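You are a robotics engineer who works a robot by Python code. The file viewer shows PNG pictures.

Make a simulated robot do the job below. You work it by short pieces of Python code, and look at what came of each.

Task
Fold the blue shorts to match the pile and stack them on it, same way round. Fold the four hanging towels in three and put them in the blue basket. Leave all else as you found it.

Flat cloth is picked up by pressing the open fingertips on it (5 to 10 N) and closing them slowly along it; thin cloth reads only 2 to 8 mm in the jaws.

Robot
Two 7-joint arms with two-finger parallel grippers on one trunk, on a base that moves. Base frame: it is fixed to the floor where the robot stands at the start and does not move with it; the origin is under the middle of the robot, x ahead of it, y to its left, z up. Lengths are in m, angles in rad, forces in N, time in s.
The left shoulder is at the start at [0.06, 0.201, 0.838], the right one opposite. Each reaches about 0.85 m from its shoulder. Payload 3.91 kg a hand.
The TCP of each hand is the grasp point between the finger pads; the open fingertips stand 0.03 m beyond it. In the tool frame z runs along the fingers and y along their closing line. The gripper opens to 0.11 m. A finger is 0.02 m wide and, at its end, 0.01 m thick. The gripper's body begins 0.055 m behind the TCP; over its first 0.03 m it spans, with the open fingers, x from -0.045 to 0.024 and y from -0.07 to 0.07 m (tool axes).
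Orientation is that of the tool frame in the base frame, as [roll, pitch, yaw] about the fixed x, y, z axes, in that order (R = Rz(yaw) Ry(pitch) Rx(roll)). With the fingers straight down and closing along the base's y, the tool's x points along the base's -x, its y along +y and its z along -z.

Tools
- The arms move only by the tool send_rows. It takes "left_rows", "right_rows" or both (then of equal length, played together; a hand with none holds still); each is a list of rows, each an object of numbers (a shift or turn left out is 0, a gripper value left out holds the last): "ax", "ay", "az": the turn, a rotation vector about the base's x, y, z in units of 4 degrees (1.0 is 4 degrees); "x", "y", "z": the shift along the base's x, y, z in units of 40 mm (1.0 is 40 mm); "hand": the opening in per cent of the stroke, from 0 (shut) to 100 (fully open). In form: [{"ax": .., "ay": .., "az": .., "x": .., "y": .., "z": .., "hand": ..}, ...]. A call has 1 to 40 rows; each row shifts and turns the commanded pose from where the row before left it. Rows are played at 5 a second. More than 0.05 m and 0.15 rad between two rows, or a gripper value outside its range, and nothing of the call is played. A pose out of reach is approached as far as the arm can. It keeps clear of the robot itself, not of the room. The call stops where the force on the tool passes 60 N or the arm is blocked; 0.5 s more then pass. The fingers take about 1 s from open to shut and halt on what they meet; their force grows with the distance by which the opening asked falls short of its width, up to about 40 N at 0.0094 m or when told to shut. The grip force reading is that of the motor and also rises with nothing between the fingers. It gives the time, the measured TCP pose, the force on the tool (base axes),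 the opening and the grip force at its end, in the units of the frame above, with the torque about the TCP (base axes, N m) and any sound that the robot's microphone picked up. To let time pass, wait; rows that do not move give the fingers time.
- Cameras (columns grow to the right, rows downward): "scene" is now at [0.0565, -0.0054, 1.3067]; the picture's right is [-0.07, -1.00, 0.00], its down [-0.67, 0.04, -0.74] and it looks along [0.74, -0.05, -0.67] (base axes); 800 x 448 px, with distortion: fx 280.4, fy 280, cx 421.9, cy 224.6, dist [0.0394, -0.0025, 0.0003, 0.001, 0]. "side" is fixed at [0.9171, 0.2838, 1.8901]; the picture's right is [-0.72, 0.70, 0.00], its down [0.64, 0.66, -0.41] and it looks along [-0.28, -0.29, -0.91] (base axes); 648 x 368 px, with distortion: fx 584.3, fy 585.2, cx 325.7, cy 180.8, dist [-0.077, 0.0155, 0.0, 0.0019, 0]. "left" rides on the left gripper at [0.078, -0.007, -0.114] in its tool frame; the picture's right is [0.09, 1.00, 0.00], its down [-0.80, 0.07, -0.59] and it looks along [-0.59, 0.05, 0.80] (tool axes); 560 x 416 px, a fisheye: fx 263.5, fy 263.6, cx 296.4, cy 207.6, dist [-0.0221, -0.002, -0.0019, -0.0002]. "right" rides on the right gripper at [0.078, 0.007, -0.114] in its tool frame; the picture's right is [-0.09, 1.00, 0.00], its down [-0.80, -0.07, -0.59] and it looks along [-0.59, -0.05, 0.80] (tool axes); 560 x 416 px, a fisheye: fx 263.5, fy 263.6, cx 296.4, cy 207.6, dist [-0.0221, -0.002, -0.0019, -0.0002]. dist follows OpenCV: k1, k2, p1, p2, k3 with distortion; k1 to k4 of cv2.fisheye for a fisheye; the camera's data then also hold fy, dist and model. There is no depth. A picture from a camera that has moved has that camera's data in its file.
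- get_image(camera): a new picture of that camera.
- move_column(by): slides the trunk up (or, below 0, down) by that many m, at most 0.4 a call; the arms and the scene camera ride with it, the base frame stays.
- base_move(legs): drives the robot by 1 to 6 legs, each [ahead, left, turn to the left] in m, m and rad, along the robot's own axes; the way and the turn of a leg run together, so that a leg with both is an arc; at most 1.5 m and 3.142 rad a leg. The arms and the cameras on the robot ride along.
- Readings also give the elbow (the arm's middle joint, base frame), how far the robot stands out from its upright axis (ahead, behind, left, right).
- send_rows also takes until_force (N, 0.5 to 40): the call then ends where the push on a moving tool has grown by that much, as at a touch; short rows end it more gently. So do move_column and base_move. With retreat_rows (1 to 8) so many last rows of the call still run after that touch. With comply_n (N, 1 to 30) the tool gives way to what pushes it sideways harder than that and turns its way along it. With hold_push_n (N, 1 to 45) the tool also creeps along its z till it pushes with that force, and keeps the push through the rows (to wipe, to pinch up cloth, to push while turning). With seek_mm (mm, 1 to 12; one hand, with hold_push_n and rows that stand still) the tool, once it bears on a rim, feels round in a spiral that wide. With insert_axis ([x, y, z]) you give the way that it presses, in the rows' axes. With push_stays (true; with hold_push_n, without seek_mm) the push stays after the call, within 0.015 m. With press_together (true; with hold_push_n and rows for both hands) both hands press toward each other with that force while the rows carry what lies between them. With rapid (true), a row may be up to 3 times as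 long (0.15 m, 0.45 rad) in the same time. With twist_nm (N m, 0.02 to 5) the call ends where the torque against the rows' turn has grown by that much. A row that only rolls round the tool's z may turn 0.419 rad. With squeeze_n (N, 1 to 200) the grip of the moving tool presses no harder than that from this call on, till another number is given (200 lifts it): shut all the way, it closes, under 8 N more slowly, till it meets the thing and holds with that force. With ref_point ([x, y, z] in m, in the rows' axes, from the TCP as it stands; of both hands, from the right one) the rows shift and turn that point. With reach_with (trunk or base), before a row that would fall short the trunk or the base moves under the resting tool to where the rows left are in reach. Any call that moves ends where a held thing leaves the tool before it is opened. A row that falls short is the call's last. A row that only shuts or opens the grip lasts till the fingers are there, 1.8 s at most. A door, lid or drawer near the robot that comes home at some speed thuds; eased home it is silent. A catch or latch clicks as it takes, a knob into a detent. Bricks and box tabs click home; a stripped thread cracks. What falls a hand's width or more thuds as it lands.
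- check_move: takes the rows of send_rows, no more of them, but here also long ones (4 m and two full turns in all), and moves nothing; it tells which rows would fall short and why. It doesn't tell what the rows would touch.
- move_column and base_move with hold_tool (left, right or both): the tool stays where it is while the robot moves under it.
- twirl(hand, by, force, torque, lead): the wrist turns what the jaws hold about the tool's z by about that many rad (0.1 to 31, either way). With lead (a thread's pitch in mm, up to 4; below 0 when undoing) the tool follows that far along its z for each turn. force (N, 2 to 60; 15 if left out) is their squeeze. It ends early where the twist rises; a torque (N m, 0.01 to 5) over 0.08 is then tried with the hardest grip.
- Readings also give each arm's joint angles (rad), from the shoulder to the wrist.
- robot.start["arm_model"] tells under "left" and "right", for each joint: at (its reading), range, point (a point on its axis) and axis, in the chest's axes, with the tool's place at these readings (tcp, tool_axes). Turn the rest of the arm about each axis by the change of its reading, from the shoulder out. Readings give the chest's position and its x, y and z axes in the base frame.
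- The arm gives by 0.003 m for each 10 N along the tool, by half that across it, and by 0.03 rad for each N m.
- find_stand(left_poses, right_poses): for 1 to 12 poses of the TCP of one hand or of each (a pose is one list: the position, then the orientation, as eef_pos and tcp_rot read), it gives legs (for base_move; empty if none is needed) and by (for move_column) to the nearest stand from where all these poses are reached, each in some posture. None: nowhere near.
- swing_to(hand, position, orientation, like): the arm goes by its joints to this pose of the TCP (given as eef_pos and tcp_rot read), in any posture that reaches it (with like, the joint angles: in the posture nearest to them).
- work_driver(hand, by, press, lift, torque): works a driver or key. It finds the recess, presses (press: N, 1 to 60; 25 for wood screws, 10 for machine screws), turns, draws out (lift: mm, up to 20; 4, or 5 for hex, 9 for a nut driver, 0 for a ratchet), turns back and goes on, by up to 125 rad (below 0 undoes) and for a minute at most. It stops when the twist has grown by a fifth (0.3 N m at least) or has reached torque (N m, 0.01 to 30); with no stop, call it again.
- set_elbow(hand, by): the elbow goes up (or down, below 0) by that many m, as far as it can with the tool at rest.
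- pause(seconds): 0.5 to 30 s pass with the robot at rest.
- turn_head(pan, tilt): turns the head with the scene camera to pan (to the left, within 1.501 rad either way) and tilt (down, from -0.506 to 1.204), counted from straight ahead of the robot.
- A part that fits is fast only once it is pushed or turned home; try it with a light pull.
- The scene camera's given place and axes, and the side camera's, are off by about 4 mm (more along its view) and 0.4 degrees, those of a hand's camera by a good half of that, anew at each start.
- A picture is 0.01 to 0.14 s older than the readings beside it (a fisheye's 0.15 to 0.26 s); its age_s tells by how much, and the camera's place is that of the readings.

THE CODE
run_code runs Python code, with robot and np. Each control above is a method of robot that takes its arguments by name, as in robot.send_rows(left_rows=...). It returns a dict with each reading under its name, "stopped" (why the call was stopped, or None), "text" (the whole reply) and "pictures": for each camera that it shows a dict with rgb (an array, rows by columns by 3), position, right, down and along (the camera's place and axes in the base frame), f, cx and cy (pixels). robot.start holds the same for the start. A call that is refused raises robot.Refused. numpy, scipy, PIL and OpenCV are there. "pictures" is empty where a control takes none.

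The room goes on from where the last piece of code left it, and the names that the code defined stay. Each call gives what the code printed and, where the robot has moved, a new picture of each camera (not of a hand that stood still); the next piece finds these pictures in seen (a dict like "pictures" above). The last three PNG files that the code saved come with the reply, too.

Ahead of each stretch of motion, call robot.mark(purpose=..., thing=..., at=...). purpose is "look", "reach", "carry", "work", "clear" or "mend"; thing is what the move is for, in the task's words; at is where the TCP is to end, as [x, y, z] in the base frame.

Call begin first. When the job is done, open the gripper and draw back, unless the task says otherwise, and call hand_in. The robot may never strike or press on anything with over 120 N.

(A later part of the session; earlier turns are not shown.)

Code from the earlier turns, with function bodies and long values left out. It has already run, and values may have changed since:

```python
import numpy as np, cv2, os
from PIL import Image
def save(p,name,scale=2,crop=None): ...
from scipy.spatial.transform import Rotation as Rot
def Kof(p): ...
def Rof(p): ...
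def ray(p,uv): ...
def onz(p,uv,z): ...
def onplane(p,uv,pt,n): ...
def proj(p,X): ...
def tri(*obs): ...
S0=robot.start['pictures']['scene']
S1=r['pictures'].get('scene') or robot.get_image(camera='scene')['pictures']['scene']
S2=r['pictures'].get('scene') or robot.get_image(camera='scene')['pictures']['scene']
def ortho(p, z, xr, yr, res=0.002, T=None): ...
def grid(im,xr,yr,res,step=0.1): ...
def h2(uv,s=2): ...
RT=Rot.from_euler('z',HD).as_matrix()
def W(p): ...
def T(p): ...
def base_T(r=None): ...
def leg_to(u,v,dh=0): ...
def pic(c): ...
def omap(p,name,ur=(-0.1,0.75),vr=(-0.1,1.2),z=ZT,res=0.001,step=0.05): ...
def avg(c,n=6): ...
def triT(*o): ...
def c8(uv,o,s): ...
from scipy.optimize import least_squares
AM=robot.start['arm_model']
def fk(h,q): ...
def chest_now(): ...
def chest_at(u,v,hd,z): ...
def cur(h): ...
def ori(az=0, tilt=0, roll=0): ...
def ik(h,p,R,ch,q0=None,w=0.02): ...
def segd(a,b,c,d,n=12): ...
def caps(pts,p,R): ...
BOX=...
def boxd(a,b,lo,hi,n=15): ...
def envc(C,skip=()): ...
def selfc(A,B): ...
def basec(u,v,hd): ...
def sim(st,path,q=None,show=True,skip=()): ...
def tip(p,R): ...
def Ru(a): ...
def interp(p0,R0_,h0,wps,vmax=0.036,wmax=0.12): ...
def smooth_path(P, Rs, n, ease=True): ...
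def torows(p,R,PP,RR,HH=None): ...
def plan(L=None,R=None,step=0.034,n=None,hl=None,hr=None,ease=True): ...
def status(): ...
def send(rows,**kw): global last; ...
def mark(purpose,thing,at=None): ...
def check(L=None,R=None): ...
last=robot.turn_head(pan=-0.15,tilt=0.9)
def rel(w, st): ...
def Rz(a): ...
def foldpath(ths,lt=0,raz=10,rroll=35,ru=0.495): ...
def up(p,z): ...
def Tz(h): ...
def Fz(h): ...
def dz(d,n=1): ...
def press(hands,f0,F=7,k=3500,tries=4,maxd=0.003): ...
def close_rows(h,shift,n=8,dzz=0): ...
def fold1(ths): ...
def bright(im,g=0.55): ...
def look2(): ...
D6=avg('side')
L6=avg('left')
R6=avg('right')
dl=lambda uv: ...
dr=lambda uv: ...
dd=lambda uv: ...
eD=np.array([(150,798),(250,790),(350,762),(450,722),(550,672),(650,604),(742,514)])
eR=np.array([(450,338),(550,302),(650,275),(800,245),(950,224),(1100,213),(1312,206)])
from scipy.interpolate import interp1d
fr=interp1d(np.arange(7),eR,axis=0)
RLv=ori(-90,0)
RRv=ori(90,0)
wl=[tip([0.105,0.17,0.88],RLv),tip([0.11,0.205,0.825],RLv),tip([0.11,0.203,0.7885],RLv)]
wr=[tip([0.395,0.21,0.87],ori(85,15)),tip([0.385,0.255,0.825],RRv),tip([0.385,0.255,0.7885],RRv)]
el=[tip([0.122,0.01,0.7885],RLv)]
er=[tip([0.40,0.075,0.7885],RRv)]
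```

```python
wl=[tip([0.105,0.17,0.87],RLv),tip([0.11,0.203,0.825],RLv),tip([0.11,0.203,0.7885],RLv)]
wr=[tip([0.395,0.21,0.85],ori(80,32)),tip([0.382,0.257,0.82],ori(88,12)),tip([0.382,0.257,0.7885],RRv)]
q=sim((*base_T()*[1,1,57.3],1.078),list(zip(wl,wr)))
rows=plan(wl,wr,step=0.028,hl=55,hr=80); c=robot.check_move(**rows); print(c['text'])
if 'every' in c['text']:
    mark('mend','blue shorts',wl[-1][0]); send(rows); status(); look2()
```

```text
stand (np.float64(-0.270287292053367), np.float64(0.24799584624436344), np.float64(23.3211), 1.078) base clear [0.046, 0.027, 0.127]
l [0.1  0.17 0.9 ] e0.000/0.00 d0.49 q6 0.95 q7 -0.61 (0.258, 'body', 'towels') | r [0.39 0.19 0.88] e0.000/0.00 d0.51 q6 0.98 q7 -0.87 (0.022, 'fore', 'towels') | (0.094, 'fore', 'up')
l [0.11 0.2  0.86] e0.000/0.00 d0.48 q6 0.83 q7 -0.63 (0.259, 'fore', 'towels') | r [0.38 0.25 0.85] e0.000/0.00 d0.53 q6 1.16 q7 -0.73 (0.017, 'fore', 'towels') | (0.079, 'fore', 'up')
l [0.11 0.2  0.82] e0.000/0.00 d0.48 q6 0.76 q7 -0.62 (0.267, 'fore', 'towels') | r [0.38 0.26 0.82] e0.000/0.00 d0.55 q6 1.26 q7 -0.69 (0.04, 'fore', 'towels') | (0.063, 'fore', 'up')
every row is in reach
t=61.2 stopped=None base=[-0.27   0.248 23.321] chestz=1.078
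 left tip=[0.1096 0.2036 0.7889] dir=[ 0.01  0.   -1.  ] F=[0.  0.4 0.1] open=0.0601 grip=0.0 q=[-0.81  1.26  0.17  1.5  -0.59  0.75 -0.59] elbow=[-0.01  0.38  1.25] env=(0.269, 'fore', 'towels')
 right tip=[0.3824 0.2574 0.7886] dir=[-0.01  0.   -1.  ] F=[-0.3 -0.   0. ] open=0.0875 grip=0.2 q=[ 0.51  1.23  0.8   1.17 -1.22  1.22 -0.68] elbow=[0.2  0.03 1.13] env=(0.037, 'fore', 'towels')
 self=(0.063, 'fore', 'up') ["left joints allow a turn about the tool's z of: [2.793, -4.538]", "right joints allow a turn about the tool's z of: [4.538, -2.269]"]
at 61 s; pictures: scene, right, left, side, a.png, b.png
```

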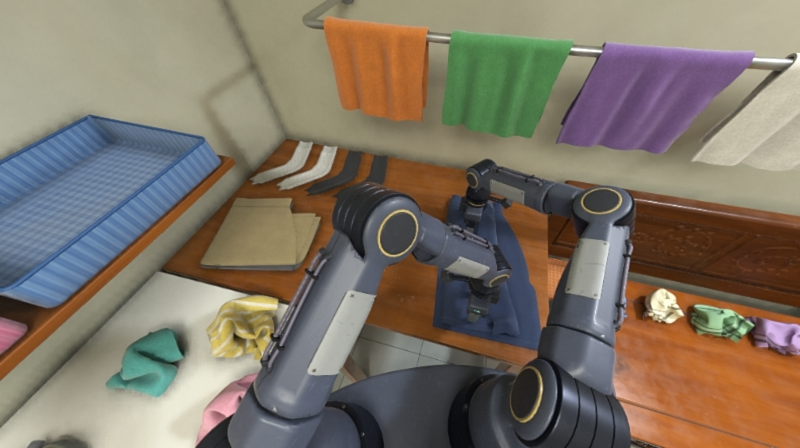

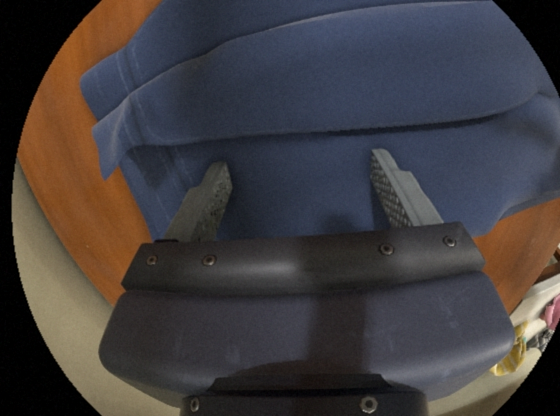

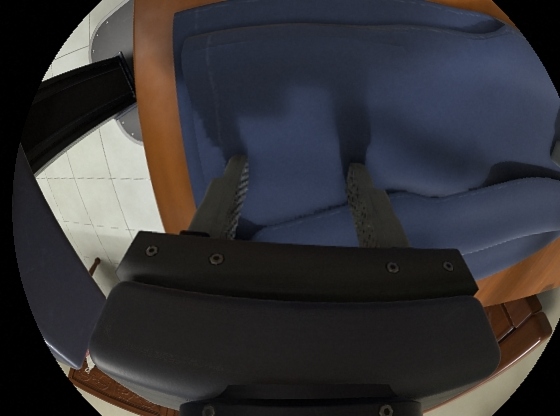

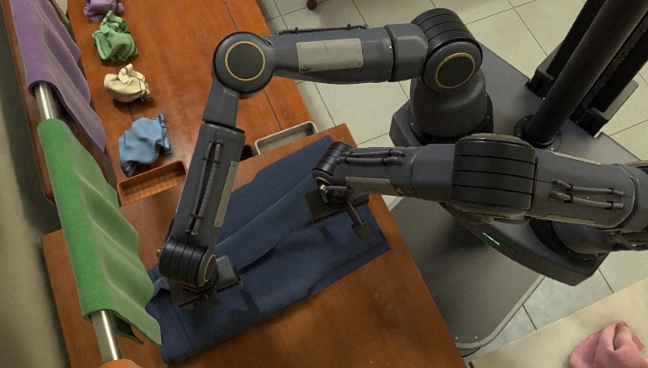

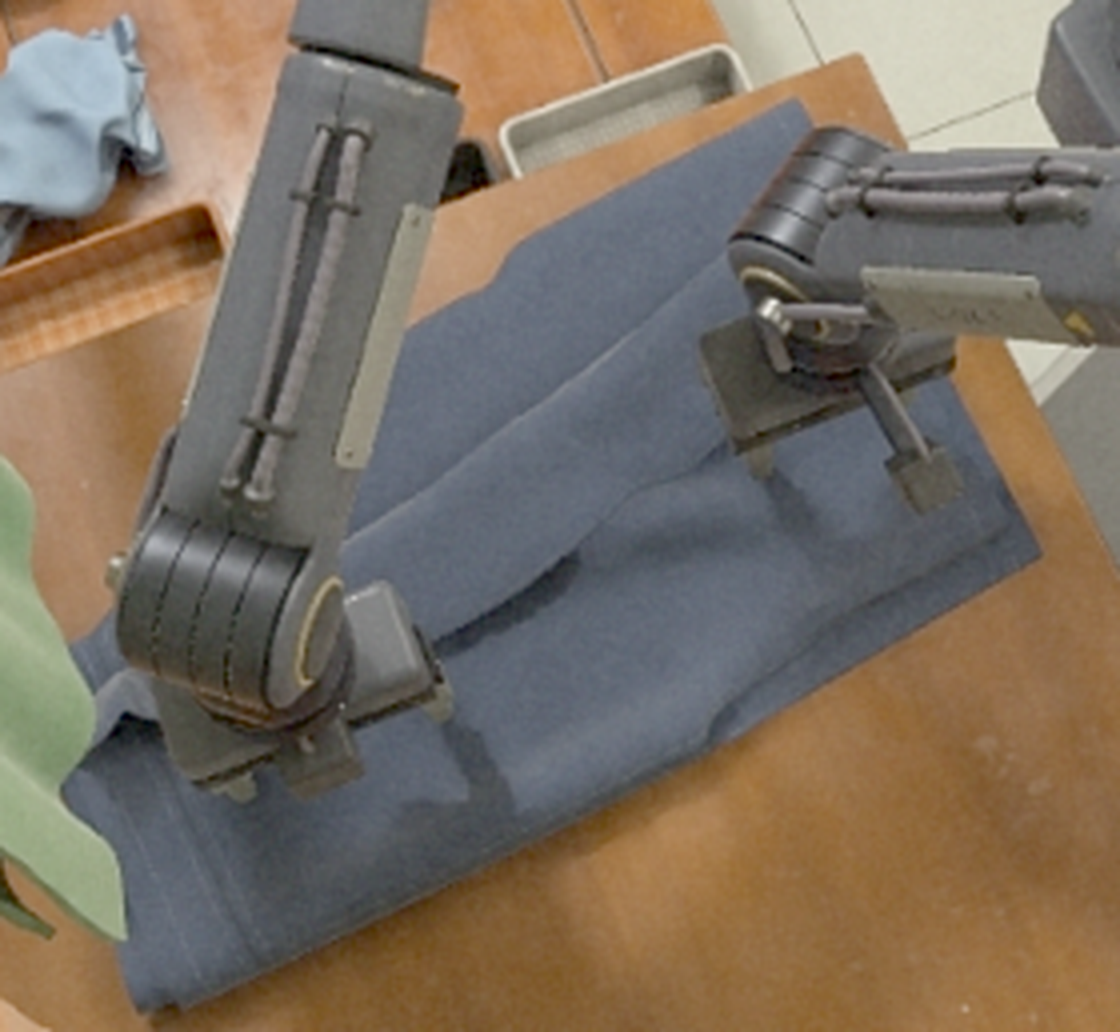

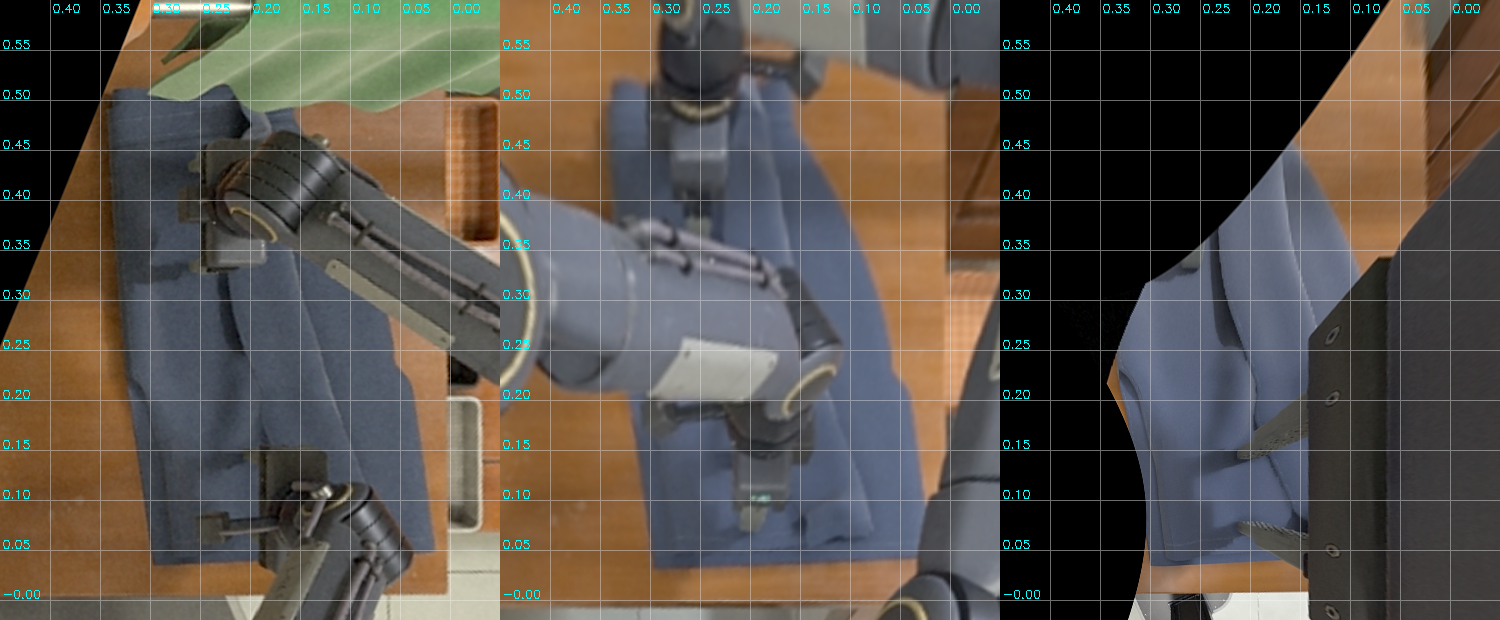

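```python
el=[tip([0.117,0.09,0.788],RLv)]; er=[tip([0.395,0.15,0.788],RRv)]
rows=plan(el,er,step=0.014); c=robot.check_move(**rows); print(c['text'])
if 'every' in c['text']:
    mark('work','blue shorts',el[-1][0]); send(rows); status(); look2()
```

```text
every row is in reach
t=63.7 stopped=None base=[-0.27   0.248 23.321] chestz=1.078
 left tip=[0.1173 0.0895 0.7884] dir=[ 0.  0. -1.] F=[-0.2  0.2  0.1] open=0.0601 grip=0.1 q=[-0.98  1.47  0.24  1.12 -0.52  0.95 -0.55] elbow=[-0.02  0.3   1.21] env=(0.262, 'fore', 'towels')
 right tip=[0.3949 0.1495 0.7877] dir=[ 0. -0. -1.] F=[-0.1  0.2  0. ] open=0.0875 grip=0.0 q=[ 0.74  1.14  0.83  1.24 -1.23  1.19 -0.84] elbow=[ 0.17 -0.04  1.14] env=(0.034, 'fore', 'towels')
 self=(0.018, 'fore', 'up') ["left joints allow a turn about the tool's z of: [2.618, -4.189]", "right joints allow a turn about the tool's z of: [4.538, -2.094]"]
at 64 s; pictures: scene, right, left, side, a.png, b.png
```

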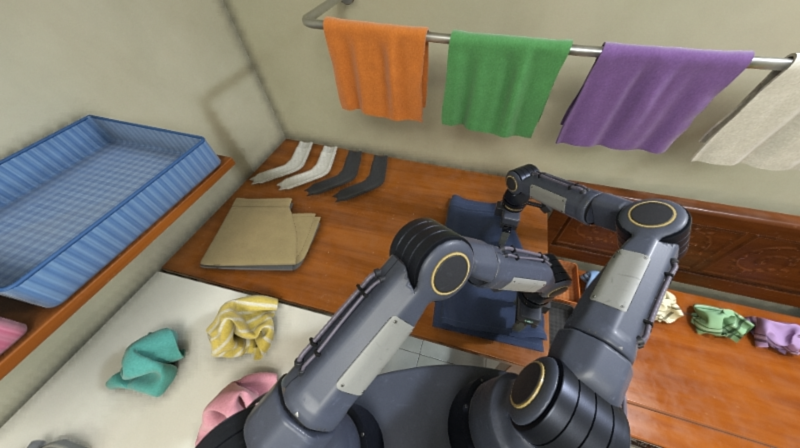

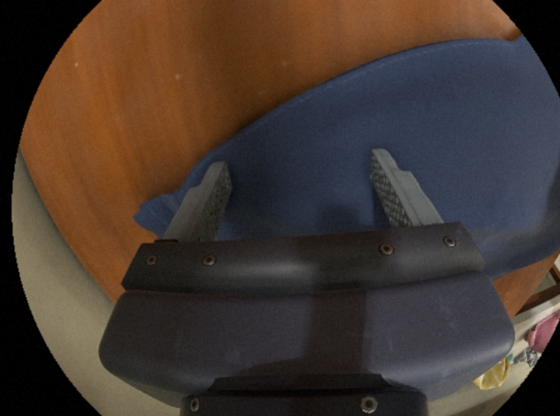

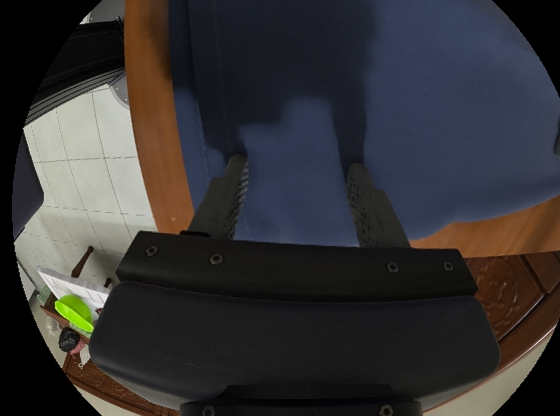

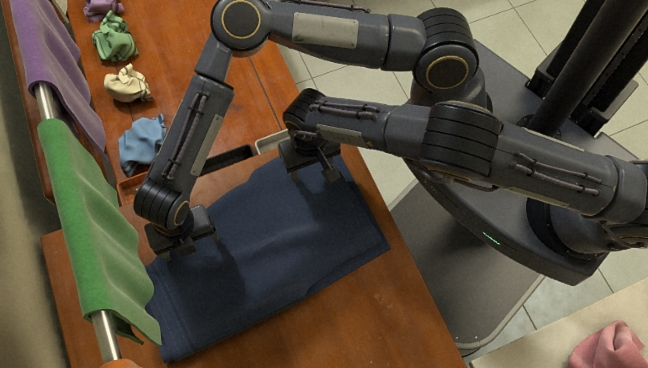

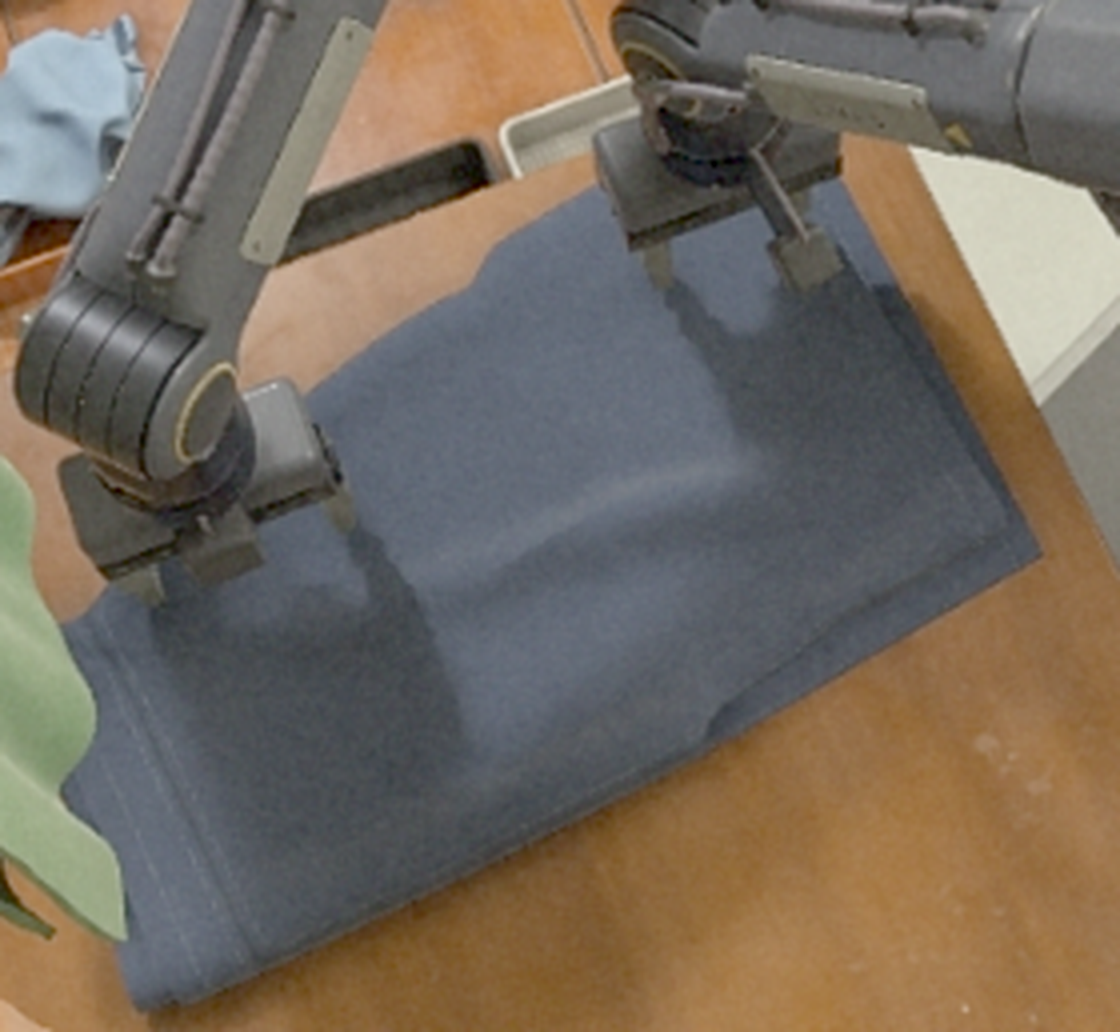

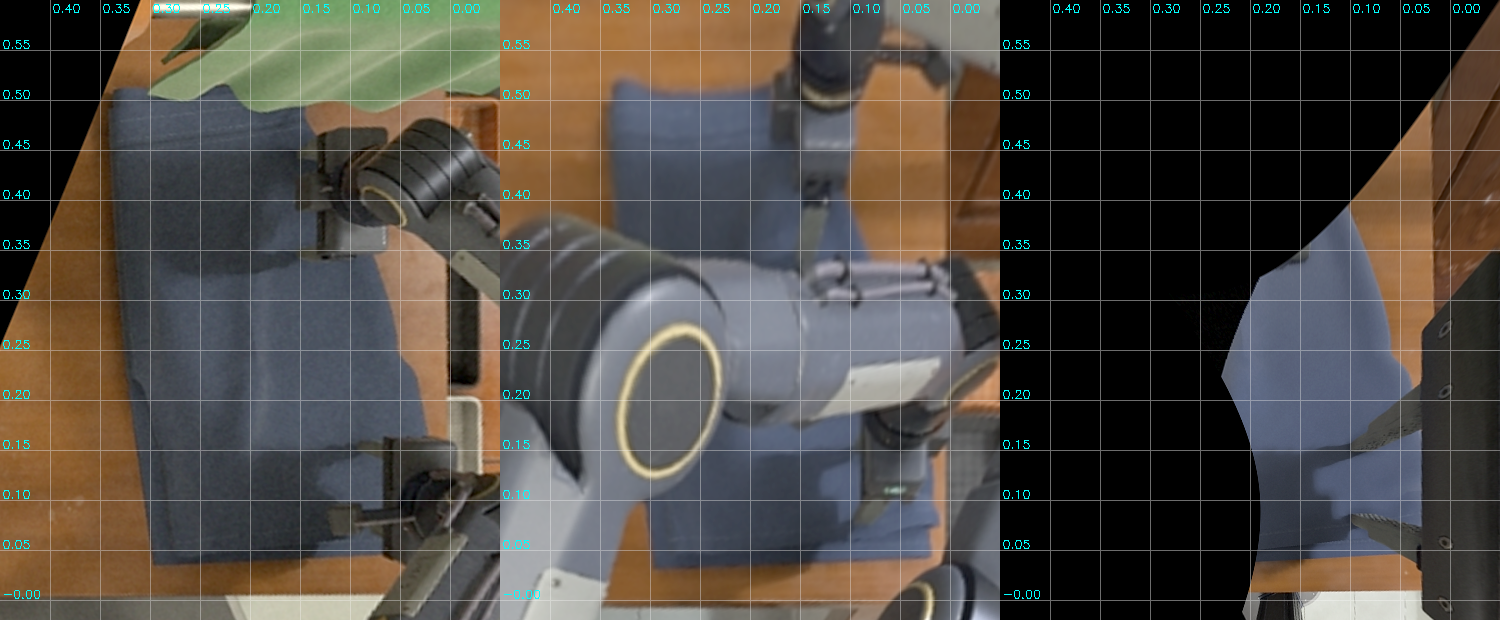

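```python
S7=avg('scene')
save(S0,'a.png',6,(60,40,200,130)); save(S2,'b.png',8,(440,140,540,200)); save(S7,'c.png',6,(120,110,260,240))
print(triT((S0,h2((362,145))),(S1,h2((387,581))),(S2,h2((1044,333)))))
print(triT((S0,h2((358,129))),(S1,h2((385,570))),(S2,h2((1043,322)))))
```

```text
(array([0.1847, 0.8248, 1.0935]), [0.0027, 0.0027, 0.0018])
(array([0.2147, 0.8658, 1.0998]), [0.0017, 0.0014, 0.0003])
at 64 s; pictures: a.png, b.png, c.png
```

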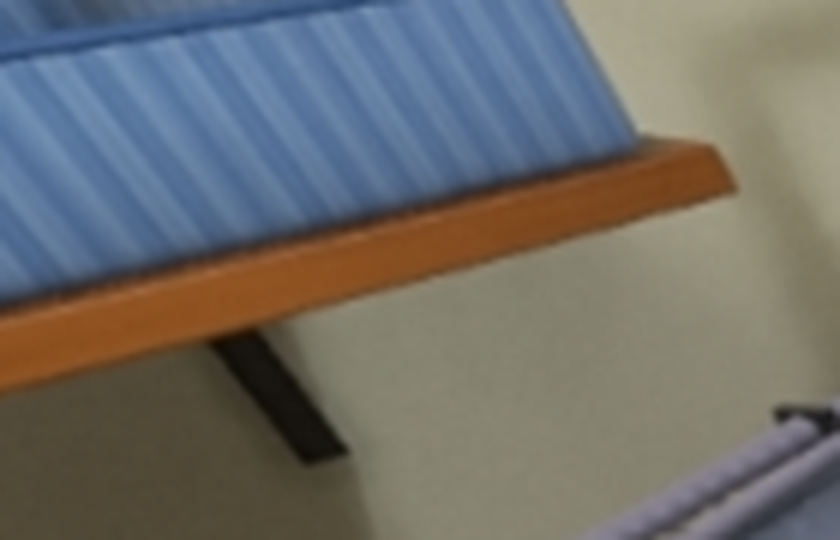

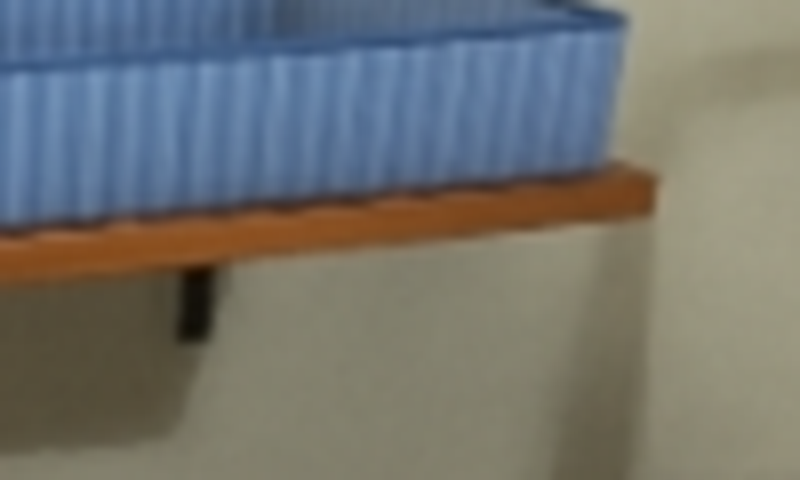

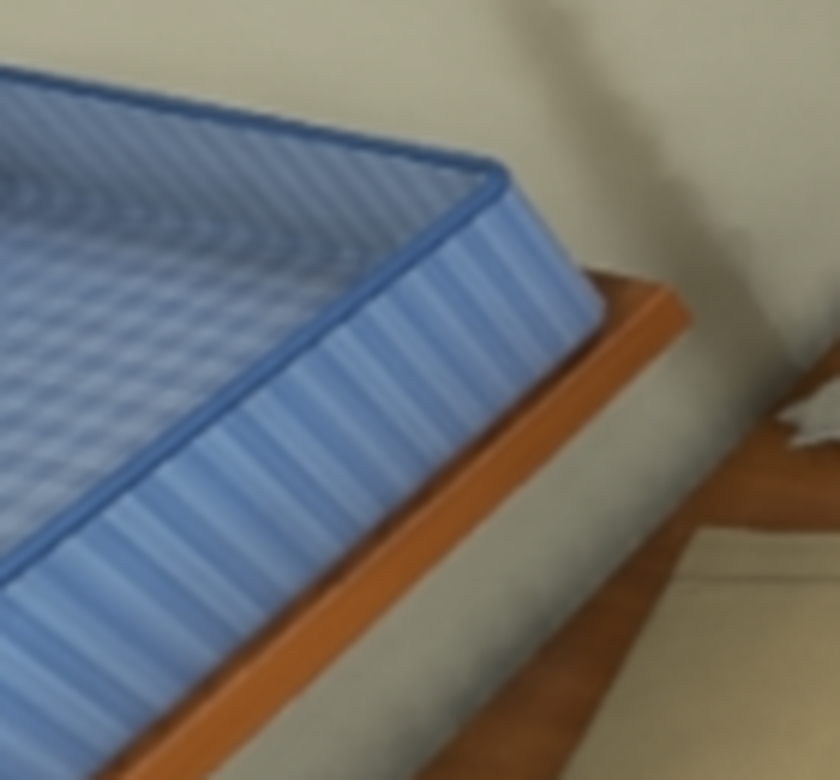

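```python
a0=lambda uv:(S0,c8(uv,(60,40),6)); a2=lambda uv:(S2,c8(uv,(440,140),8)); a7=lambda uv:(S7,c8(uv,(120,110),6))
print('corner bottom',triT(a0((738,190)),a2((655,215)),a7((692,320))))
print('corner top',triT(a0((712,143)),a2((657,178)),a7((668,285))))
print('basket corner bottom',triT(a0((640,150)),a2((607,168)),a7((606,315))))
print('basket corner top',triT(a2((624,18)),a7((503,170)),(S1,h2((360,528)))))
for uv,a in (((325,460),a0),((193,340),a2)): print('bracket foot',T(onplane(*a(uv),W([0,1.13,0]),RT[:,1])))
def ik2(h,p,R,ch,q0,ez=None,w=0.02):
    c,C=ch; pl=C.T@(np.array(p)-c); Rl=C.T@R; m=AM[h]; q0=np.array(q0); lo,hi=np.array(m['range']).T
    def f(q):
        a,b,P=fk(h,q); return np.r_[(a-pl)*10,Rot.from_matrix(b@Rl.T).as_rotvec()*2,w*(q-q0),0 if ez is None else 0.6*(P[3,2]+c[2]-ez)]
    s=least_squares(f,np.clip(q0,lo+.03,hi-.03),bounds=(lo+.02,hi-.02),max_nfev=80); e=f(s.x)
    return s.x,np.linalg.norm(e[:3])/10,np.linalg.norm(e[3:6])/2,fk(h,s.x)[2]@C.T+c
def sim2(steps,q=None):
    q=dict(q or {h:last[h+'_joint angles'] for h in ('left','right')})
    for st,L,Rr,ez in steps:
        ch=chest_at(*st); s='';C={}
        for h,x in (('left',L),('right',Rr)):
            if x is None: continue
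            q[h],e1,e2,pts=ik2(h,x[0],x[1],ch,q[h],ez if h=='left' else None); C[h]=caps(pts,np.array(x[0]),x[1])
            s+='%s e%.3f/%.2f d%.2f q%s el%s %s | '%(h[0],e1,e2,np.linalg.norm(pts[5]-pts[1]),np.round(q[h],1),np.round(pts[3],2),envc(C[h]))
        if len(C)==2: s+=str(selfc(C['left'],C['right']))
        print(s)
    return q
BOX['shelf']=([-0.57,0.815,1.088],[0.19,1.14,1.11])
PA=np.array([0.963,0.269,0]);PB=np.array([0.269,-0.963,0]);PC=np.array([0.015,1.012,0])
def pile(a,b,z): return PC+a*PA+b*PB+[0,0,z]
stA=(-0.27,0.248,23.3,1.078); stB=(-0.235,0.255,36,1.078); print(basec(*stB[:3]))
for rl in (-90,90):
    print('left roll',rl)
    steps=[(stA,tip([0.19,0.2,0.86],ori(0,0,rl/3-30)),tip([0.33,0.1,0.83],ori(0,0,-90)),None),
     (stA,tip([0.268,0.275,0.787],ori(0,0,rl)),tip([0.281,0.095,0.787],ori(0,0,-90)),None),
     (stA,tip([0.268,0.32,0.95],ori(10,40,rl)),tip([0.281,0.14,0.95],ori(10,40,-90)),None),
     (stA,tip([0.27,0.5,1.04],ori(20,70,rl)),tip([0.30,0.32,1.04],ori(20,70,-90)),None),
     (stB,tip([0.22,0.65,1.02],ori(25,95,rl)),tip([0.27,0.47,1.02],ori(25,95,-90)),1.0),
     (stB,tip(pile(0.2,0.045,1.01),ori(25,103,rl)),tip(pile(0.2,0.228,1.01),ori(30,103,-90)),0.97),
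     (stB,tip(pile(0.12,0.045,0.91),ori(22,80,rl)),tip(pile(0.12,0.228,0.91),ori(26,80,-90)),0.97),
     (stB,tip(pile(0.03,0.045,0.815),ori(20,50,rl)),tip(pile(0.03,0.228,0.815),ori(22,50,-90)),0.97)]
    sim2(steps)
print(ori(0,0,-90),ori(90,0))
```

```text
corner bottom (array([0.1885, 0.8277, 1.0917]), [0.0016, 0.0013, 0.0004])
corner top (array([0.1887, 0.8291, 1.1082]), [0.0027, 0.0026, 0.0001])
basket corner bottom (array([0.1634, 0.8333, 1.1122]), [0.0005, 0.0007, 0.0004])
basket corner top (array([0.1642, 0.8353, 1.1748]), [0.0025, 0.001, 0.0026])
bracket foot [0.138  1.13   0.9543]
bracket foot [0.1349 1.13   0.9537]
[0.066, 0.017, 0.134]
left roll -90
l e0.000/0.00 d0.55 q[-1.   1.3 -0.3  1.1  0.1  1.   1.5] el[-0.05  0.31  1.26] (0.176, 'fore', 'towels') | r e0.000/0.00 d0.47 q[ 0.9  0.9  0.9  1.5 -1.2  1.2 -0.8] el[ 0.12 -0.1   1.19] (0.046, 'fore', 'towels') | (0.017, 'body', 'body')
l e0.000/0.00 d0.59 q[-0.8  1.5 -0.4  0.8  0.2  1.   1.8] el[0.   0.34 1.18] (0.121, 'fore', 'towels') | r e0.000/0.00 d0.42 q[ 1.   0.9  0.8  1.7 -1.3  1.  -0.7] el[ 0.11 -0.11  1.19] (0.11, 'fore', 'towels') | (0.025, 'cam', 'wr')
l e0.000/0.00 d0.45 q[-1.3  1.1 -0.8  1.6  0.3  0.3  2. ] el[-0.13  0.28  1.32] (0.147, 'body', 'towels') | r e0.000/0.00 d0.28 q[ 1.3  0.7  1.4  2.3 -2.   0.9 -0.2] el[ 0.03 -0.16  1.25] (0.135, 'body', 'towels') | (0.025, 'cam', 'wr')
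l e0.000/0.00 d0.36 q[-1.3  1.1 -1.   2.   0.3 -0.4  2. ] el[-0.13  0.3   1.33] (0.16, 'fing', 'towels') | r e0.000/0.00 d0.28 q[ 0.7  1.   1.3  2.2 -2.6  1.3  0.2] el[ 0.15 -0.05  1.19] (0.133, 'fing', 'towels') | (0.028, 'cam', 'wr')
l e0.000/0.00 d0.34 q[-1.3  2.  -1.5  2.   0.4 -1.   3. ] el[-0.04  0.25  1.03] (0.172, 'fing', 'shelf') | r e0.000/0.00 d0.29 q[ 0.   1.   0.4  2.2 -2.8  1.9  0.9] el[0.2  0.24 1.25] (0.161, 'up', 'towels') | (-0.029, 'fore', 'fore')
l e0.000/0.00 d0.58 q[ 0.   1.9 -2.1  0.9  0.6 -1.   2.9] el[-0.03  0.62  0.98] (0.013, 'body', 'shelf') | r e0.000/0.00 d0.63 q[-0.5  1.8  0.4  0.5 -2.8  1.1  0.5] el[0.05 0.44 1.07] (0.02, 'body', 'shelf') | (-0.025, 'fore', 'fore')
l e0.000/0.00 d0.53 q[-0.   1.8 -1.8  1.2  0.  -1.3  3. ] el[-0.02  0.61  1.01] (0.061, 'fore', 'shelf') | r e0.000/0.00 d0.61 q[-0.6  1.8  0.6  0.7 -2.5  1.3  0.4] el[0.05 0.44 1.08] (0.075, 'body', 'shelf') | (-0.087, 'up', 'fore')
l e0.000/0.00 d0.51 q[-0.   1.7 -1.7  1.3 -0.6 -1.4  3. ] el[-0.02  0.63  1.04] (0.04, 'fore', 'shelf') | r e0.000/0.00 d0.62 q[-0.6  1.8  0.9  0.6 -2.2  1.3  0.2] el[0.03 0.45 1.06] (0.092, 'fore', 'shelf') | (-0.078, 'up', 'fore')
left roll 90
l e0.000/0.00 d0.55 q[-0.9  1.3 -0.1  1.1 -0.2  1.   0.6] el[-0.03  0.34  1.26] (0.175, 'fore', 'towels') | r e0.000/0.00 d0.47 q[ 0.9  0.9  0.9  1.5 -1.2  1.2 -0.8] el[ 0.12 -0.1   1.19] (0.046, 'fore', 'towels') | (0.031, 'body', 'body')
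l e0.000/0.00 d0.59 q[-0.6  1.5  0.1  0.8 -0.5  1.1 -1.1] el[0.03 0.41 1.17] (0.121, 'fore', 'towels') | r e0.000/0.00 d0.42 q[ 1.   0.9  0.8  1.7 -1.3  1.  -0.7] el[ 0.11 -0.11  1.19] (0.11, 'fore', 'towels') | (0.07, 'fore', 'fore')
l e0.000/0.00 d0.45 q[-1.2  1.  -0.6  1.6 -0.5  0.3 -0.6] el[-0.12  0.32  1.33] (0.147, 'body', 'towels') | r e0.000/0.00 d0.28 q[ 1.3  0.7  1.4  2.3 -2.   0.9 -0.2] el[ 0.03 -0.16  1.25] (0.135, 'body', 'towels') | (0.07, 'fore', 'fore')
l e0.000/0.00 d0.36 q[-0.6  0.7 -0.2  2.  -2.4  0.8  0.9] el[-0.12  0.49  1.36] (0.16, 'fing', 'towels') | r e0.000/0.00 d0.28 q[ 0.7  1.   1.3  2.2 -2.6  1.3  0.2] el[ 0.15 -0.05  1.19] (0.133, 'fing', 'towels') | (0.072, 'fore', 'fore')
l e0.000/0.00 d0.34 q[-1.3  2.  -1.5  2.  -2.8  1.   3. ] el[-0.04  0.25  1.03] (0.145, 'cam', 'shelf') | r e0.000/0.00 d0.29 q[ 0.   1.   0.4  2.2 -2.8  1.9  0.9] el[0.2  0.24 1.25] (0.161, 'up', 'towels') | (-0.029, 'fore', 'fore')
l e0.000/0.00 d0.58 q[ 0.   1.9 -2.1  0.9 -2.5  1.   2.9] el[-0.03  0.62  0.98] (0.013, 'body', 'shelf') | r e0.000/0.00 d0.63 q[-0.5  1.8  0.4  0.5 -2.8  1.1  0.5] el[0.05 0.44 1.07] (0.02, 'body', 'shelf') | (-0.025, 'fore', 'fore')
l e0.007/0.12 d0.54 q[ 0.   2.  -2.   1.2 -2.8  1.3  3. ] el[-0.03  0.61  0.96] (0.071, 'body', 'shelf') | r e0.000/0.00 d0.61 q[-0.6  1.8  0.6  0.7 -2.5  1.3  0.4] el[0.05 0.44 1.08] (0.075, 'body', 'shelf') | (-0.08, 'fore', 'fore')
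l e0.036/0.43 d0.57 q[ 0.4  2.  -2.3  1.  -2.8  1.5  3. ] el[-0.11  0.66  0.9 ] (0.093, 'cam', 'wallL') | r e0.000/0.00 d0.62 q[-0.6  1.8  0.9  0.6 -2.2  1.3  0.2] el[0.03 0.45 1.06] (0.092, 'fore', 'shelf') | (-0.02, 'fore', 'fore')
[[-0. -1.  0.]
 [-1.  0.  0.]
 [ 0.  0. -1.]] [[-0. -1.  0.]
 [-1.  0.  0.]
 [ 0.  0. -1.]]
at 64 s; pictures: none, as the robot has not moved
```

```python
def elbow_at(h,p,R,ch,sw):
    c,C=ch; S=C@np.array(AM[h]['point'][1])+c; Wp=np.array(p)-0.205*R[:,2]; d=np.linalg.norm(Wp-S); n=(Wp-S)/d
    a=(0.338**2-0.312**2+d*d)/(2*d); r=np.sqrt(max(0.338**2-a*a,1e-6)); upv=np.array([0,0,1.])-n[2]*n; upv/=np.linalg.norm(upv); out=np.cross(upv,n)*(1 if h=='left' else -1)
    return S+a*n+r*(np.cos(np.radians(sw))*upv+np.sin(np.radians(sw))*out)
def ik3(h,p,R,ch,q0,sw):
    c,C=ch; pl=C.T@(np.array(p)-c); Rl=C.T@R; m=AM[h]; q0=np.array(q0); lo,hi=np.array(m['range']).T; E=C.T@(elbow_at(h,p,R,ch,sw)-c)
    def f(q):
        a,b,P=fk(h,q); return np.r_[(a-pl)*10,Rot.from_matrix(b@Rl.T).as_rotvec()*2,0.005*(q-q0),0.7*(P[3]-E)]
    s=least_squares(f,np.clip(q0,lo+.03,hi-.03),bounds=(lo+.02,hi-.02),max_nfev=80); e=f(s.x)
    return s.x,np.linalg.norm(e[:3])/10,np.linalg.norm(e[3:6])/2,fk(h,s.x)[2]@C.T+c
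def sim3(steps,q=None):
    q=dict(q or {h:last[h+'_joint angles'] for h in ('left','right')})
    for st,L,Rr,sl,sr in steps:
        ch=chest_at(*st); s='';C={}
        for h,x,sw in (('left',L,sl),('right',Rr,sr)):
            if x is None: continue
            q[h],e1,e2,pts=ik3(h,x[0],x[1],ch,q[h],sw); C[h]=caps(pts,np.array(x[0]),x[1])
            s+='%s e%.3f/%.2f d%.2f q%s el%s %s | '%(h[0],e1,e2,np.linalg.norm(pts[5]-pts[1]),np.round(q[h],1),np.round(pts[3],2),envc(C[h]))
        if len(C)==2: s+=str(selfc(C['left'],C['right']))
        print(s)
    return q
BOX['shelf']=([-0.57,0.825,1.09],[0.19,1.14,1.11]); BOX['bracket']=([0.12,0.95,1.082],[0.15,1.13,1.09])
for stB in [(-0.235,0.255,36,1.05)]:
  for rl in (-90,90):
   for sw in (70,100,125):
    print('left roll',rl,sw)
    steps=[(stA,tip([0.268,0.275,0.787],ori(0,0,rl)),tip([0.281,0.095,0.787],ori(0,0,-90)),20,40),
     (stA,tip([0.27,0.5,1.04],ori(20,60,rl)),tip([0.30,0.32,1.04],ori(20,60,-90)),40,40),
     (stB,tip([0.24,0.75,1.02],ori(25,95,rl)),tip([0.29,0.57,1.02],ori(25,95,-90)),sw*.8,40),
     (stB,tip(pile(0.2,0.045,1.01),ori(30,103,rl)),tip(pile(0.2,0.228,1.01),ori(35,103,-90)),sw,40),
     (stB,tip(pile(0.12,0.045,0.91),ori(27,80,rl)),tip(pile(0.12,0.228,0.91),ori(30,80,-90)),sw,40),
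     (stB,tip(pile(0.03,0.045,0.815),ori(25,50,rl)),tip(pile(0.03,0.228,0.815),ori(28,50,-90)),sw,40)]
    sim3(steps,{'left':[-0.6,1.3,0.3,1,-0.5,1,-1.1 if rl>0 else 1.8],'right':last['right_joint angles']})
```

```text
.8 -0.3 -1.   0.7] el[-0.21  0.76  1.17] (0.019, 'up', 'baskets') | r e0.000/0.00 d0.38 q[-0.1  1.   0.4  1.9 -2.7  1.7  0.8] el[0.18 0.28 1.22] (0.154, 'fing', 'towels') | (0.032, 'cam', 'wr')
l e0.000/0.00 d0.57 q[ 0.7  1.3  0.9  1.  -1.2 -0.6  1.4] el[-0.25  0.79  1.05] (-0.007, 'up', 'shelf') | r e0.000/0.00 d0.61 q[-0.5  1.6  0.4  0.7 -2.8  1.1  0.6] el[0.08 0.43 1.08] (0.032, 'body', 'shelf') | (0.041, 'cam', 'wr')
l e0.000/0.00 d0.52 q[ 1.   1.2  1.   1.3 -1.  -0.2  1.2] el[-0.33  0.79  1.06] (-0.015, 'up', 'shelf') | r e0.000/0.00 d0.59 q[-0.6  1.6  0.4  0.8 -2.4  1.2  0.5] el[0.05 0.44 1.1 ] (0.083, 'body', 'shelf') | (0.035, 'cam', 'wr')
l e0.000/0.00 d0.50 q[ 1.1  1.2  1.   1.4 -1.5  0.3  1.6] el[-0.37  0.78  1.08] (-0.016, 'fore', 'shelf') | r e0.000/0.00 d0.60 q[-0.7  1.6  0.4  0.8 -1.8  1.1  0.2] el[0.02 0.45 1.1 ] (0.11, 'fore', 'shelf') | (0.033, 'cam', 'wr')
left roll -90 100
l e0.000/0.00 d0.59 q[-0.6  1.5  0.1  0.8 -0.4  1.1  2. ] el[0.02 0.4  1.17] (0.121, 'fore', 'towels') | r e0.000/0.00 d0.42 q[ 0.8  0.8  0.5  1.7 -1.1  0.8 -0.8] el[ 0.12 -0.07  1.23] (0.11, 'fore', 'towels') | (0.025, 'cam', 'wr')
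l e0.000/0.00 d0.38 q[-0.1  0.7  0.6  1.9  1.  -0.9  0.3] el[-0.12  0.61  1.32] (0.159, 'fing', 'towels') | r e0.000/0.00 d0.31 q[ 0.4  0.5  0.8  2.2 -2.2  0.9  0.4] el[ 0.06 -0.    1.34] (0.132, 'fing', 'towels') | (0.028, 'cam', 'wr')
l e0.000/0.00 d0.39 q[ 0.7  1.3  1.1  1.8 -0.3 -0.9  0.3] el[-0.25  0.78  1.07] (-0.013, 'up', 'shelf') | r e0.000/0.00 d0.38 q[-0.1  1.   0.4  1.9 -2.7  1.7  0.8] el[0.18 0.28 1.22] (0.154, 'fing', 'towels') | (0.032, 'cam', 'wr')
l e0.000/0.00 d0.57 q[ 0.8  1.5  1.4  1.  -1.5 -0.3  1.2] el[-0.26  0.78  0.97] (0.007, 'body', 'bracket') | r e0.000/0.00 d0.61 q[-0.5  1.6  0.4  0.7 -2.8  1.1  0.6] el[0.08 0.43 1.08] (0.032, 'body', 'shelf') | (0.041, 'cam', 'wr')
l e0.000/0.00 d0.52 q[ 1.1  1.5  1.4  1.3  0.8 -0.1 -1. ] el[-0.35  0.78  0.97] (0.072, 'up', 'shelf') | r e0.000/0.00 d0.59 q[-0.6  1.6  0.4  0.8 -2.4  1.2  0.5] el[0.05 0.44 1.1 ] (0.083, 'body', 'shelf') | (0.035, 'cam', 'wr')
l e0.000/0.00 d0.50 q[ 1.2  1.5  1.5  1.4  1.3 -0.7 -1.6] el[-0.39  0.77  0.97] (0.067, 'fore', 'shelf') | r e0.000/0.00 d0.60 q[-0.7  1.6  0.4  0.8 -1.8  1.1  0.2] el[0.02 0.45 1.1 ] (0.11, 'fore', 'shelf') | (0.033, 'cam', 'wr')
left roll -90 125
l e0.000/0.00 d0.59 q[-0.6  1.5  0.1  0.8 -0.4  1.1  2. ] el[0.02 0.4  1.17] (0.121, 'fore', 'towels') | r e0.000/0.00 d0.42 q[ 0.8  0.8  0.5  1.7 -1.1  0.8 -0.8] el[ 0.12 -0.07  1.23] (0.11, 'fore', 'towels') | (0.025, 'cam', 'wr')
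l e0.000/0.00 d0.38 q[-0.1  0.7  0.6  1.9  1.  -0.9  0.3] el[-0.12  0.61  1.32] (0.159, 'fing', 'towels') | r e0.000/0.00 d0.31 q[ 0.4  0.5  0.8  2.2 -2.2  0.9  0.4] el[ 0.06 -0.    1.34] (0.132, 'fing', 'towels') | (0.028, 'cam', 'wr')
l e0.000/0.00 d0.39 q[ 0.8  1.5  1.3  1.8 -0.3 -0.9 -0. ] el[-0.26  0.78  0.98] (0.061, 'up', 'shelf') | r e0.000/0.00 d0.38 q[-0.1  1.   0.4  1.9 -2.7  1.7  0.8] el[0.18 0.28 1.22] (0.154, 'fing', 'towels') | (0.032, 'cam', 'wr')
l e0.000/0.00 d0.57 q[ 0.8  1.7  1.8  1.  -2.  -0.1  1.4] el[-0.25  0.76  0.92] (0.007, 'body', 'bracket') | r e0.000/0.00 d0.61 q[-0.5  1.6  0.4  0.7 -2.8  1.1  0.6] el[0.08 0.43 1.08] (0.032, 'body', 'shelf') | (0.041, 'cam', 'wr')
l e0.000/0.00 d0.52 q[ 1.1  1.8  1.8  1.3 -2.1  0.4  1.5] el[-0.33  0.75  0.89] (0.073, 'body', 'shelf') | r e0.000/0.00 d0.59 q[-0.6  1.6  0.4  0.8 -2.4  1.2  0.5] el[0.05 0.44 1.1 ] (0.083, 'body', 'shelf') | (0.035, 'cam', 'wr')
l e0.000/0.00 d0.50 q[ 1.2  1.8  1.8  1.4 -2.   1.   1.4] el[-0.36  0.74  0.89] (0.069, 'fore', 'shelf') | r e0.000/0.00 d0.60 q[-0.7  1.6  0.4  0.8 -1.8  1.1  0.2] el[0.02 0.45 1.1 ] (0.11, 'fore', 'shelf') | (0.033, 'cam', 'wr')
left roll 90 70
l e0.000/0.00 d0.59 q[-0.6  1.5  0.1  0.8 -0.4  1.1 -1.1] el[0.02 0.4  1.17] (0.121, 'fore', 'towels') | r e0.000/0.00 d0.42 q[ 0.8  0.8  0.5  1.7 -1.1  0.8 -0.8] el[ 0.12 -0.07  1.23] (0.11, 'fore', 'towels') | (0.07, 'fore', 'fore')
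l e0.000/0.00 d0.38 q[-0.1  0.7  0.6  1.9 -2.1  0.9  0.3] el[-0.12  0.61  1.32] (0.159, 'fing', 'towels') | r e0.000/0.00 d0.31 q[ 0.4  0.5  0.8  2.2 -2.2  0.9  0.4] el[ 0.06 -0.    1.34] (0.132, 'fing', 'towels') | (0.072, 'fore', 'fore')
l e0.003/0.05 d0.40 q[-0.9  1.8 -1.5  1.8 -2.8  1.1  2.8] el[0.02 0.35 1.07] (0.076, 'cam', 'shelf') | r e0.000/0.00 d0.38 q[-0.1  1.   0.4  1.9 -2.7  1.7  0.8] el[0.18 0.28 1.22] (0.154, 'fing', 'towels') | (-0.044, 'fore', 'fore')
l e0.002/0.01 d0.57 q[-0.1  1.7 -1.6  1.  -2.8  1.1  2.7] el[-0.01  0.61  1.04] (0.007, 'body', 'bracket') | r e0.000/0.00 d0.61 q[-0.5  1.6  0.4  0.7 -2.8  1.1  0.6] el[0.08 0.43 1.08] (0.032, 'body', 'shelf') | (-0.02, 'up', 'fore')
l e0.009/0.15 d0.52 q[-0.1  1.9 -1.9  1.3 -2.8  1.3  3. ] el[-0.02  0.59  0.94] (0.073, 'body', 'shelf') | r e0.000/0.00 d0.59 q[-0.6  1.6  0.4  0.8 -2.4  1.2  0.5] el[0.05 0.44 1.1 ] (0.083, 'body', 'shelf') | (-0.078, 'fore', 'fore')
l e0.035/0.50 d0.54 q[ 0.3  2.  -2.2  1.2 -2.8  1.5  3. ] el[-0.08  0.64  0.88] (0.104, 'cam', 'wallL') | r e0.000/0.00 d0.60 q[-0.7  1.6  0.4  0.8 -1.8  1.1  0.2] el[0.02 0.45 1.1 ] (0.11, 'fore', 'shelf') | (-0.012, 'fore', 'fore')
left roll 90 100
l e0.000/0.00 d0.59 q[-0.6  1.5  0.1  0.8 -0.4  1.1 -1.1] el[0.02 0.4  1.17] (0.121, 'fore', 'towels') | r e0.000/0.00 d0.42 q[ 0.8  0.8  0.5  1.7 -1.1  0.8 -0.8] el[ 0.12 -0.07  1.23] (0.11, 'fore', 'towels') | (0.07, 'fore', 'fore')
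l e0.000/0.00 d0.38 q[-0.1  0.7  0.6  1.9 -2.1  0.9  0.3] el[-0.12  0.61  1.32] (0.159, 'fing', 'towels') | r e0.000/0.00 d0.31 q[ 0.4  0.5  0.8  2.2 -2.2  0.9  0.4] el[ 0.06 -0.    1.34] (0.132, 'fing', 'towels') | (0.072, 'fore', 'fore')
l e0.011/0.15 d0.40 q[ 0.8  2.   1.9  1.8 -2.8  0.7 -1.1] el[-0.23  0.7   0.83] (0.076, 'cam', 'shelf') | r e0.000/0.00 d0.38 q[-0.1  1.   0.4  1.9 -2.7  1.7  0.8] el[0.18 0.28 1.22] (0.154, 'fing', 'towels') | (0.091, 'wr', 'wr')
l e0.000/0.00 d0.57 q[ 0.8  1.5  1.4  1.  -1.5 -0.3 -1.9] el[-0.26  0.78  0.97] (0.007, 'body', 'bracket') | r e0.000/0.00 d0.61 q[-0.5  1.6  0.4  0.7 -2.8  1.1  0.6] el[0.08 0.43 1.08] (0.032, 'body', 'shelf') | (0.09, 'fore', 'wr')
l e0.000/0.00 d0.52 q[ 1.1  1.4  1.2  1.3 -0.2 -0.1 -3. ] el[-0.35  0.78  1.01] (0.032, 'up', 'shelf') | r e0.000/0.00 d0.59 q[-0.6  1.6  0.4  0.8 -2.4  1.2  0.5] el[0.05 0.44 1.1 ] (0.083, 'body', 'shelf') | (0.085, 'fore', 'fore')
l e0.000/0.00 d0.50 q[ 1.2  1.5  1.5  1.4 -1.8  0.7 -1.6] el[-0.39  0.77  0.97] (0.067, 'fore', 'shelf') | r e0.000/0.00 d0.60 q[-0.7  1.6  0.4  0.8 -1.8  1.1  0.2] el[0.02 0.45 1.1 ] (0.11, 'fore', 'shelf') | (0.08, 'fore', 'fore')
left roll 90 125
l e0.000/0.00 d0.59 q[-0.6  1.5  0.1  0.8 -0.4  1.1 -1.1] el[0.02 0.4  1.17] (0.121, 'fore', 'towels') | r e0.000/0.00 d0.42 q[ 0.8  0.8  0.5  1.7 -1.1  0.8 -0.8] el[ 0.12 -0.07  1.23] (0.11, 'fore', 'towels') | (0.07, 'fore', 'fore')
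l e0.000/0.00 d0.38 q[-0.1  0.7  0.6  1.9 -2.1  0.9  0.3] el[-0.12  0.61  1.32] (0.159, 'fing', 'towels') | r e0.000/0.00 d0.31 q[ 0.4  0.5  0.8  2.2 -2.2  0.9  0.4] el[ 0.06 -0.    1.34] (0.132, 'fing', 'towels') | (0.072, 'fore', 'fore')
l e0.011/0.15 d0.40 q[ 0.8  2.   1.9  1.8 -2.8  0.7 -1.1] el[-0.23  0.7   0.83] (0.076, 'cam', 'shelf') | r e0.000/0.00 d0.38 q[-0.1  1.   0.4  1.9 -2.7  1.7  0.8] el[0.18 0.28 1.22] (0.154, 'fing', 'towels') | (0.091, 'wr', 'wr')
l e0.000/0.00 d0.57 q[ 0.8  1.7  1.8  1.  -2.2 -0.1 -1.6] el[-0.25  0.75  0.91] (0.007, 'body', 'bracket') | r e0.000/0.00 d0.61 q[-0.5  1.6  0.4  0.7 -2.8  1.1  0.6] el[0.08 0.43 1.08] (0.032, 'body', 'shelf') | (0.088, 'fore', 'fore')
l e0.000/0.00 d0.52 q[ 1.1  1.8  1.8  1.3 -2.1  0.4 -1.7] el[-0.33  0.75  0.89] (0.073, 'body', 'shelf') | r e0.000/0.00 d0.59 q[-0.6  1.6  0.4  0.8 -2.4  1.2  0.5] el[0.05 0.44 1.1 ] (0.083, 'body', 'shelf') | (0.081, 'fore', 'fore')
l e0.000/0.00 d0.50 q[ 1.2  1.8  1.8  1.4 -2.   1.  -1.7] el[-0.36  0.74  0.89] (0.069, 'fore', 'shelf') | r e0.000/0.00 d0.60 q[-0.7  1.6  0.4  0.8 -1.8  1.1  0.2] el[0.02 0.45 1.1 ] (0.11, 'fore', 'shelf') | (0.076, 'fore', 'fore')
at 64 s; pictures: none, as the robot has not moved
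```

```python
RP=ori(94,22)
gl=np.array([0.249,0.277,0]); gr=np.array([0.261,0.097,0])
wl=[tip([0.125,0.12,0.83],ori(-70,0)),tip([0.15,0.24,0.86],ori(0,3)),tip([0.225,0.285,0.84],ori(75,15)),tip(up(gl,0.803),RP)]
wr=[tip([0.385,0.14,0.805],ori(90,8)),tip([0.36,0.10,0.825],ori(92,20)),tip([0.30,0.09,0.825],RP),tip(up(gr,0.803),RP)]
q=sim((*base_T()*[1,1,57.3],1.078),list(zip(wl,wr)))
rows=plan(wl,wr,hl=56,hr=56); c=robot.check_move(**rows); print(c['text'],len(rows['left_rows']))
if 'every' in c['text']:
    mark('reach','blue shorts',wl[-1][0]); send(rows); status()
    Image.fromarray(bright(np.hstack([omap(pic(c),None,(-0.02,0.6),(-0.05,0.45),0.787) for c in ('side','scene','left')]),0.7)).save('b.png')
```

```text
stand (np.float64(-0.270287292053367), np.float64(0.24799584624436344), np.float64(23.3211), 1.078) base clear [0.046, 0.027, 0.127]
l [0.12 0.12 0.86] e0.000/0.00 d0.54 q6 0.97 q7 -0.30 (0.243, 'fore', 'towels') | r [0.38 0.14 0.83] e0.000/0.00 d0.52 q6 1.16 q7 -0.94 (0.025, 'fore', 'towels') | (0.051, 'fore', 'up')
l [0.15 0.24 0.89] e0.000/0.00 d0.49 q6 0.80 q7 0.54 (0.228, 'fore', 'towels') | r [0.36 0.09 0.85] e0.000/0.00 d0.50 q6 1.13 q7 -1.16 (0.031, 'fore', 'towels') | (0.137, 'body', 'body')
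l [0.22 0.28 0.87] e0.000/0.00 d0.56 q6 1.02 q7 1.69 (0.16, 'fore', 'towels') | r [0.3  0.08 0.85] e0.000/0.00 d0.45 q6 1.05 q7 -1.16 (0.077, 'fore', 'towels') | (0.079, 'cam', 'body')
l [0.25 0.27 0.83] e0.000/0.00 d0.62 q6 1.33 q7 2.06 (0.132, 'fore', 'towels') | r [0.26 0.09 0.83] e0.000/0.00 d0.42 q6 0.95 q7 -1.09 (0.122, 'fore', 'towels') | (0.029, 'cam', 'body')
every row is in reach 31
t=70.6 stopped=None base=[-0.27   0.248 23.321] chestz=1.078
 left tip=[0.2491 0.2766 0.802 ] dir=[-0.02  0.38 -0.92] F=[ 1.4  0.1 -0.2] open=0.0601 grip=0.1 q=[-1.04  1.67 -0.66  0.7   0.14  1.31  2.06] elbow=[-0.02  0.27  1.15] env=(0.134, 'fore', 'towels')
 right tip=[0.2602 0.0971 0.8031] dir=[-0.03  0.38 -0.93] F=[ 0.2  0.7 -1. ] open=0.0612 grip=0.0 q=[ 1.35  1.    1.09  1.79 -1.04  0.92 -1.1 ] elbow=[ 0.06 -0.18  1.15] env=(0.123, 'fore', 'towels')
 self=(0.028, 'cam', 'body') ["left joints allow a turn about the tool's z of: [5.411, -1.047]", "right joints allow a turn about the tool's z of: [5.76, -1.92]"]
at 71 s; pictures: scene, right, left, side, b.png
```

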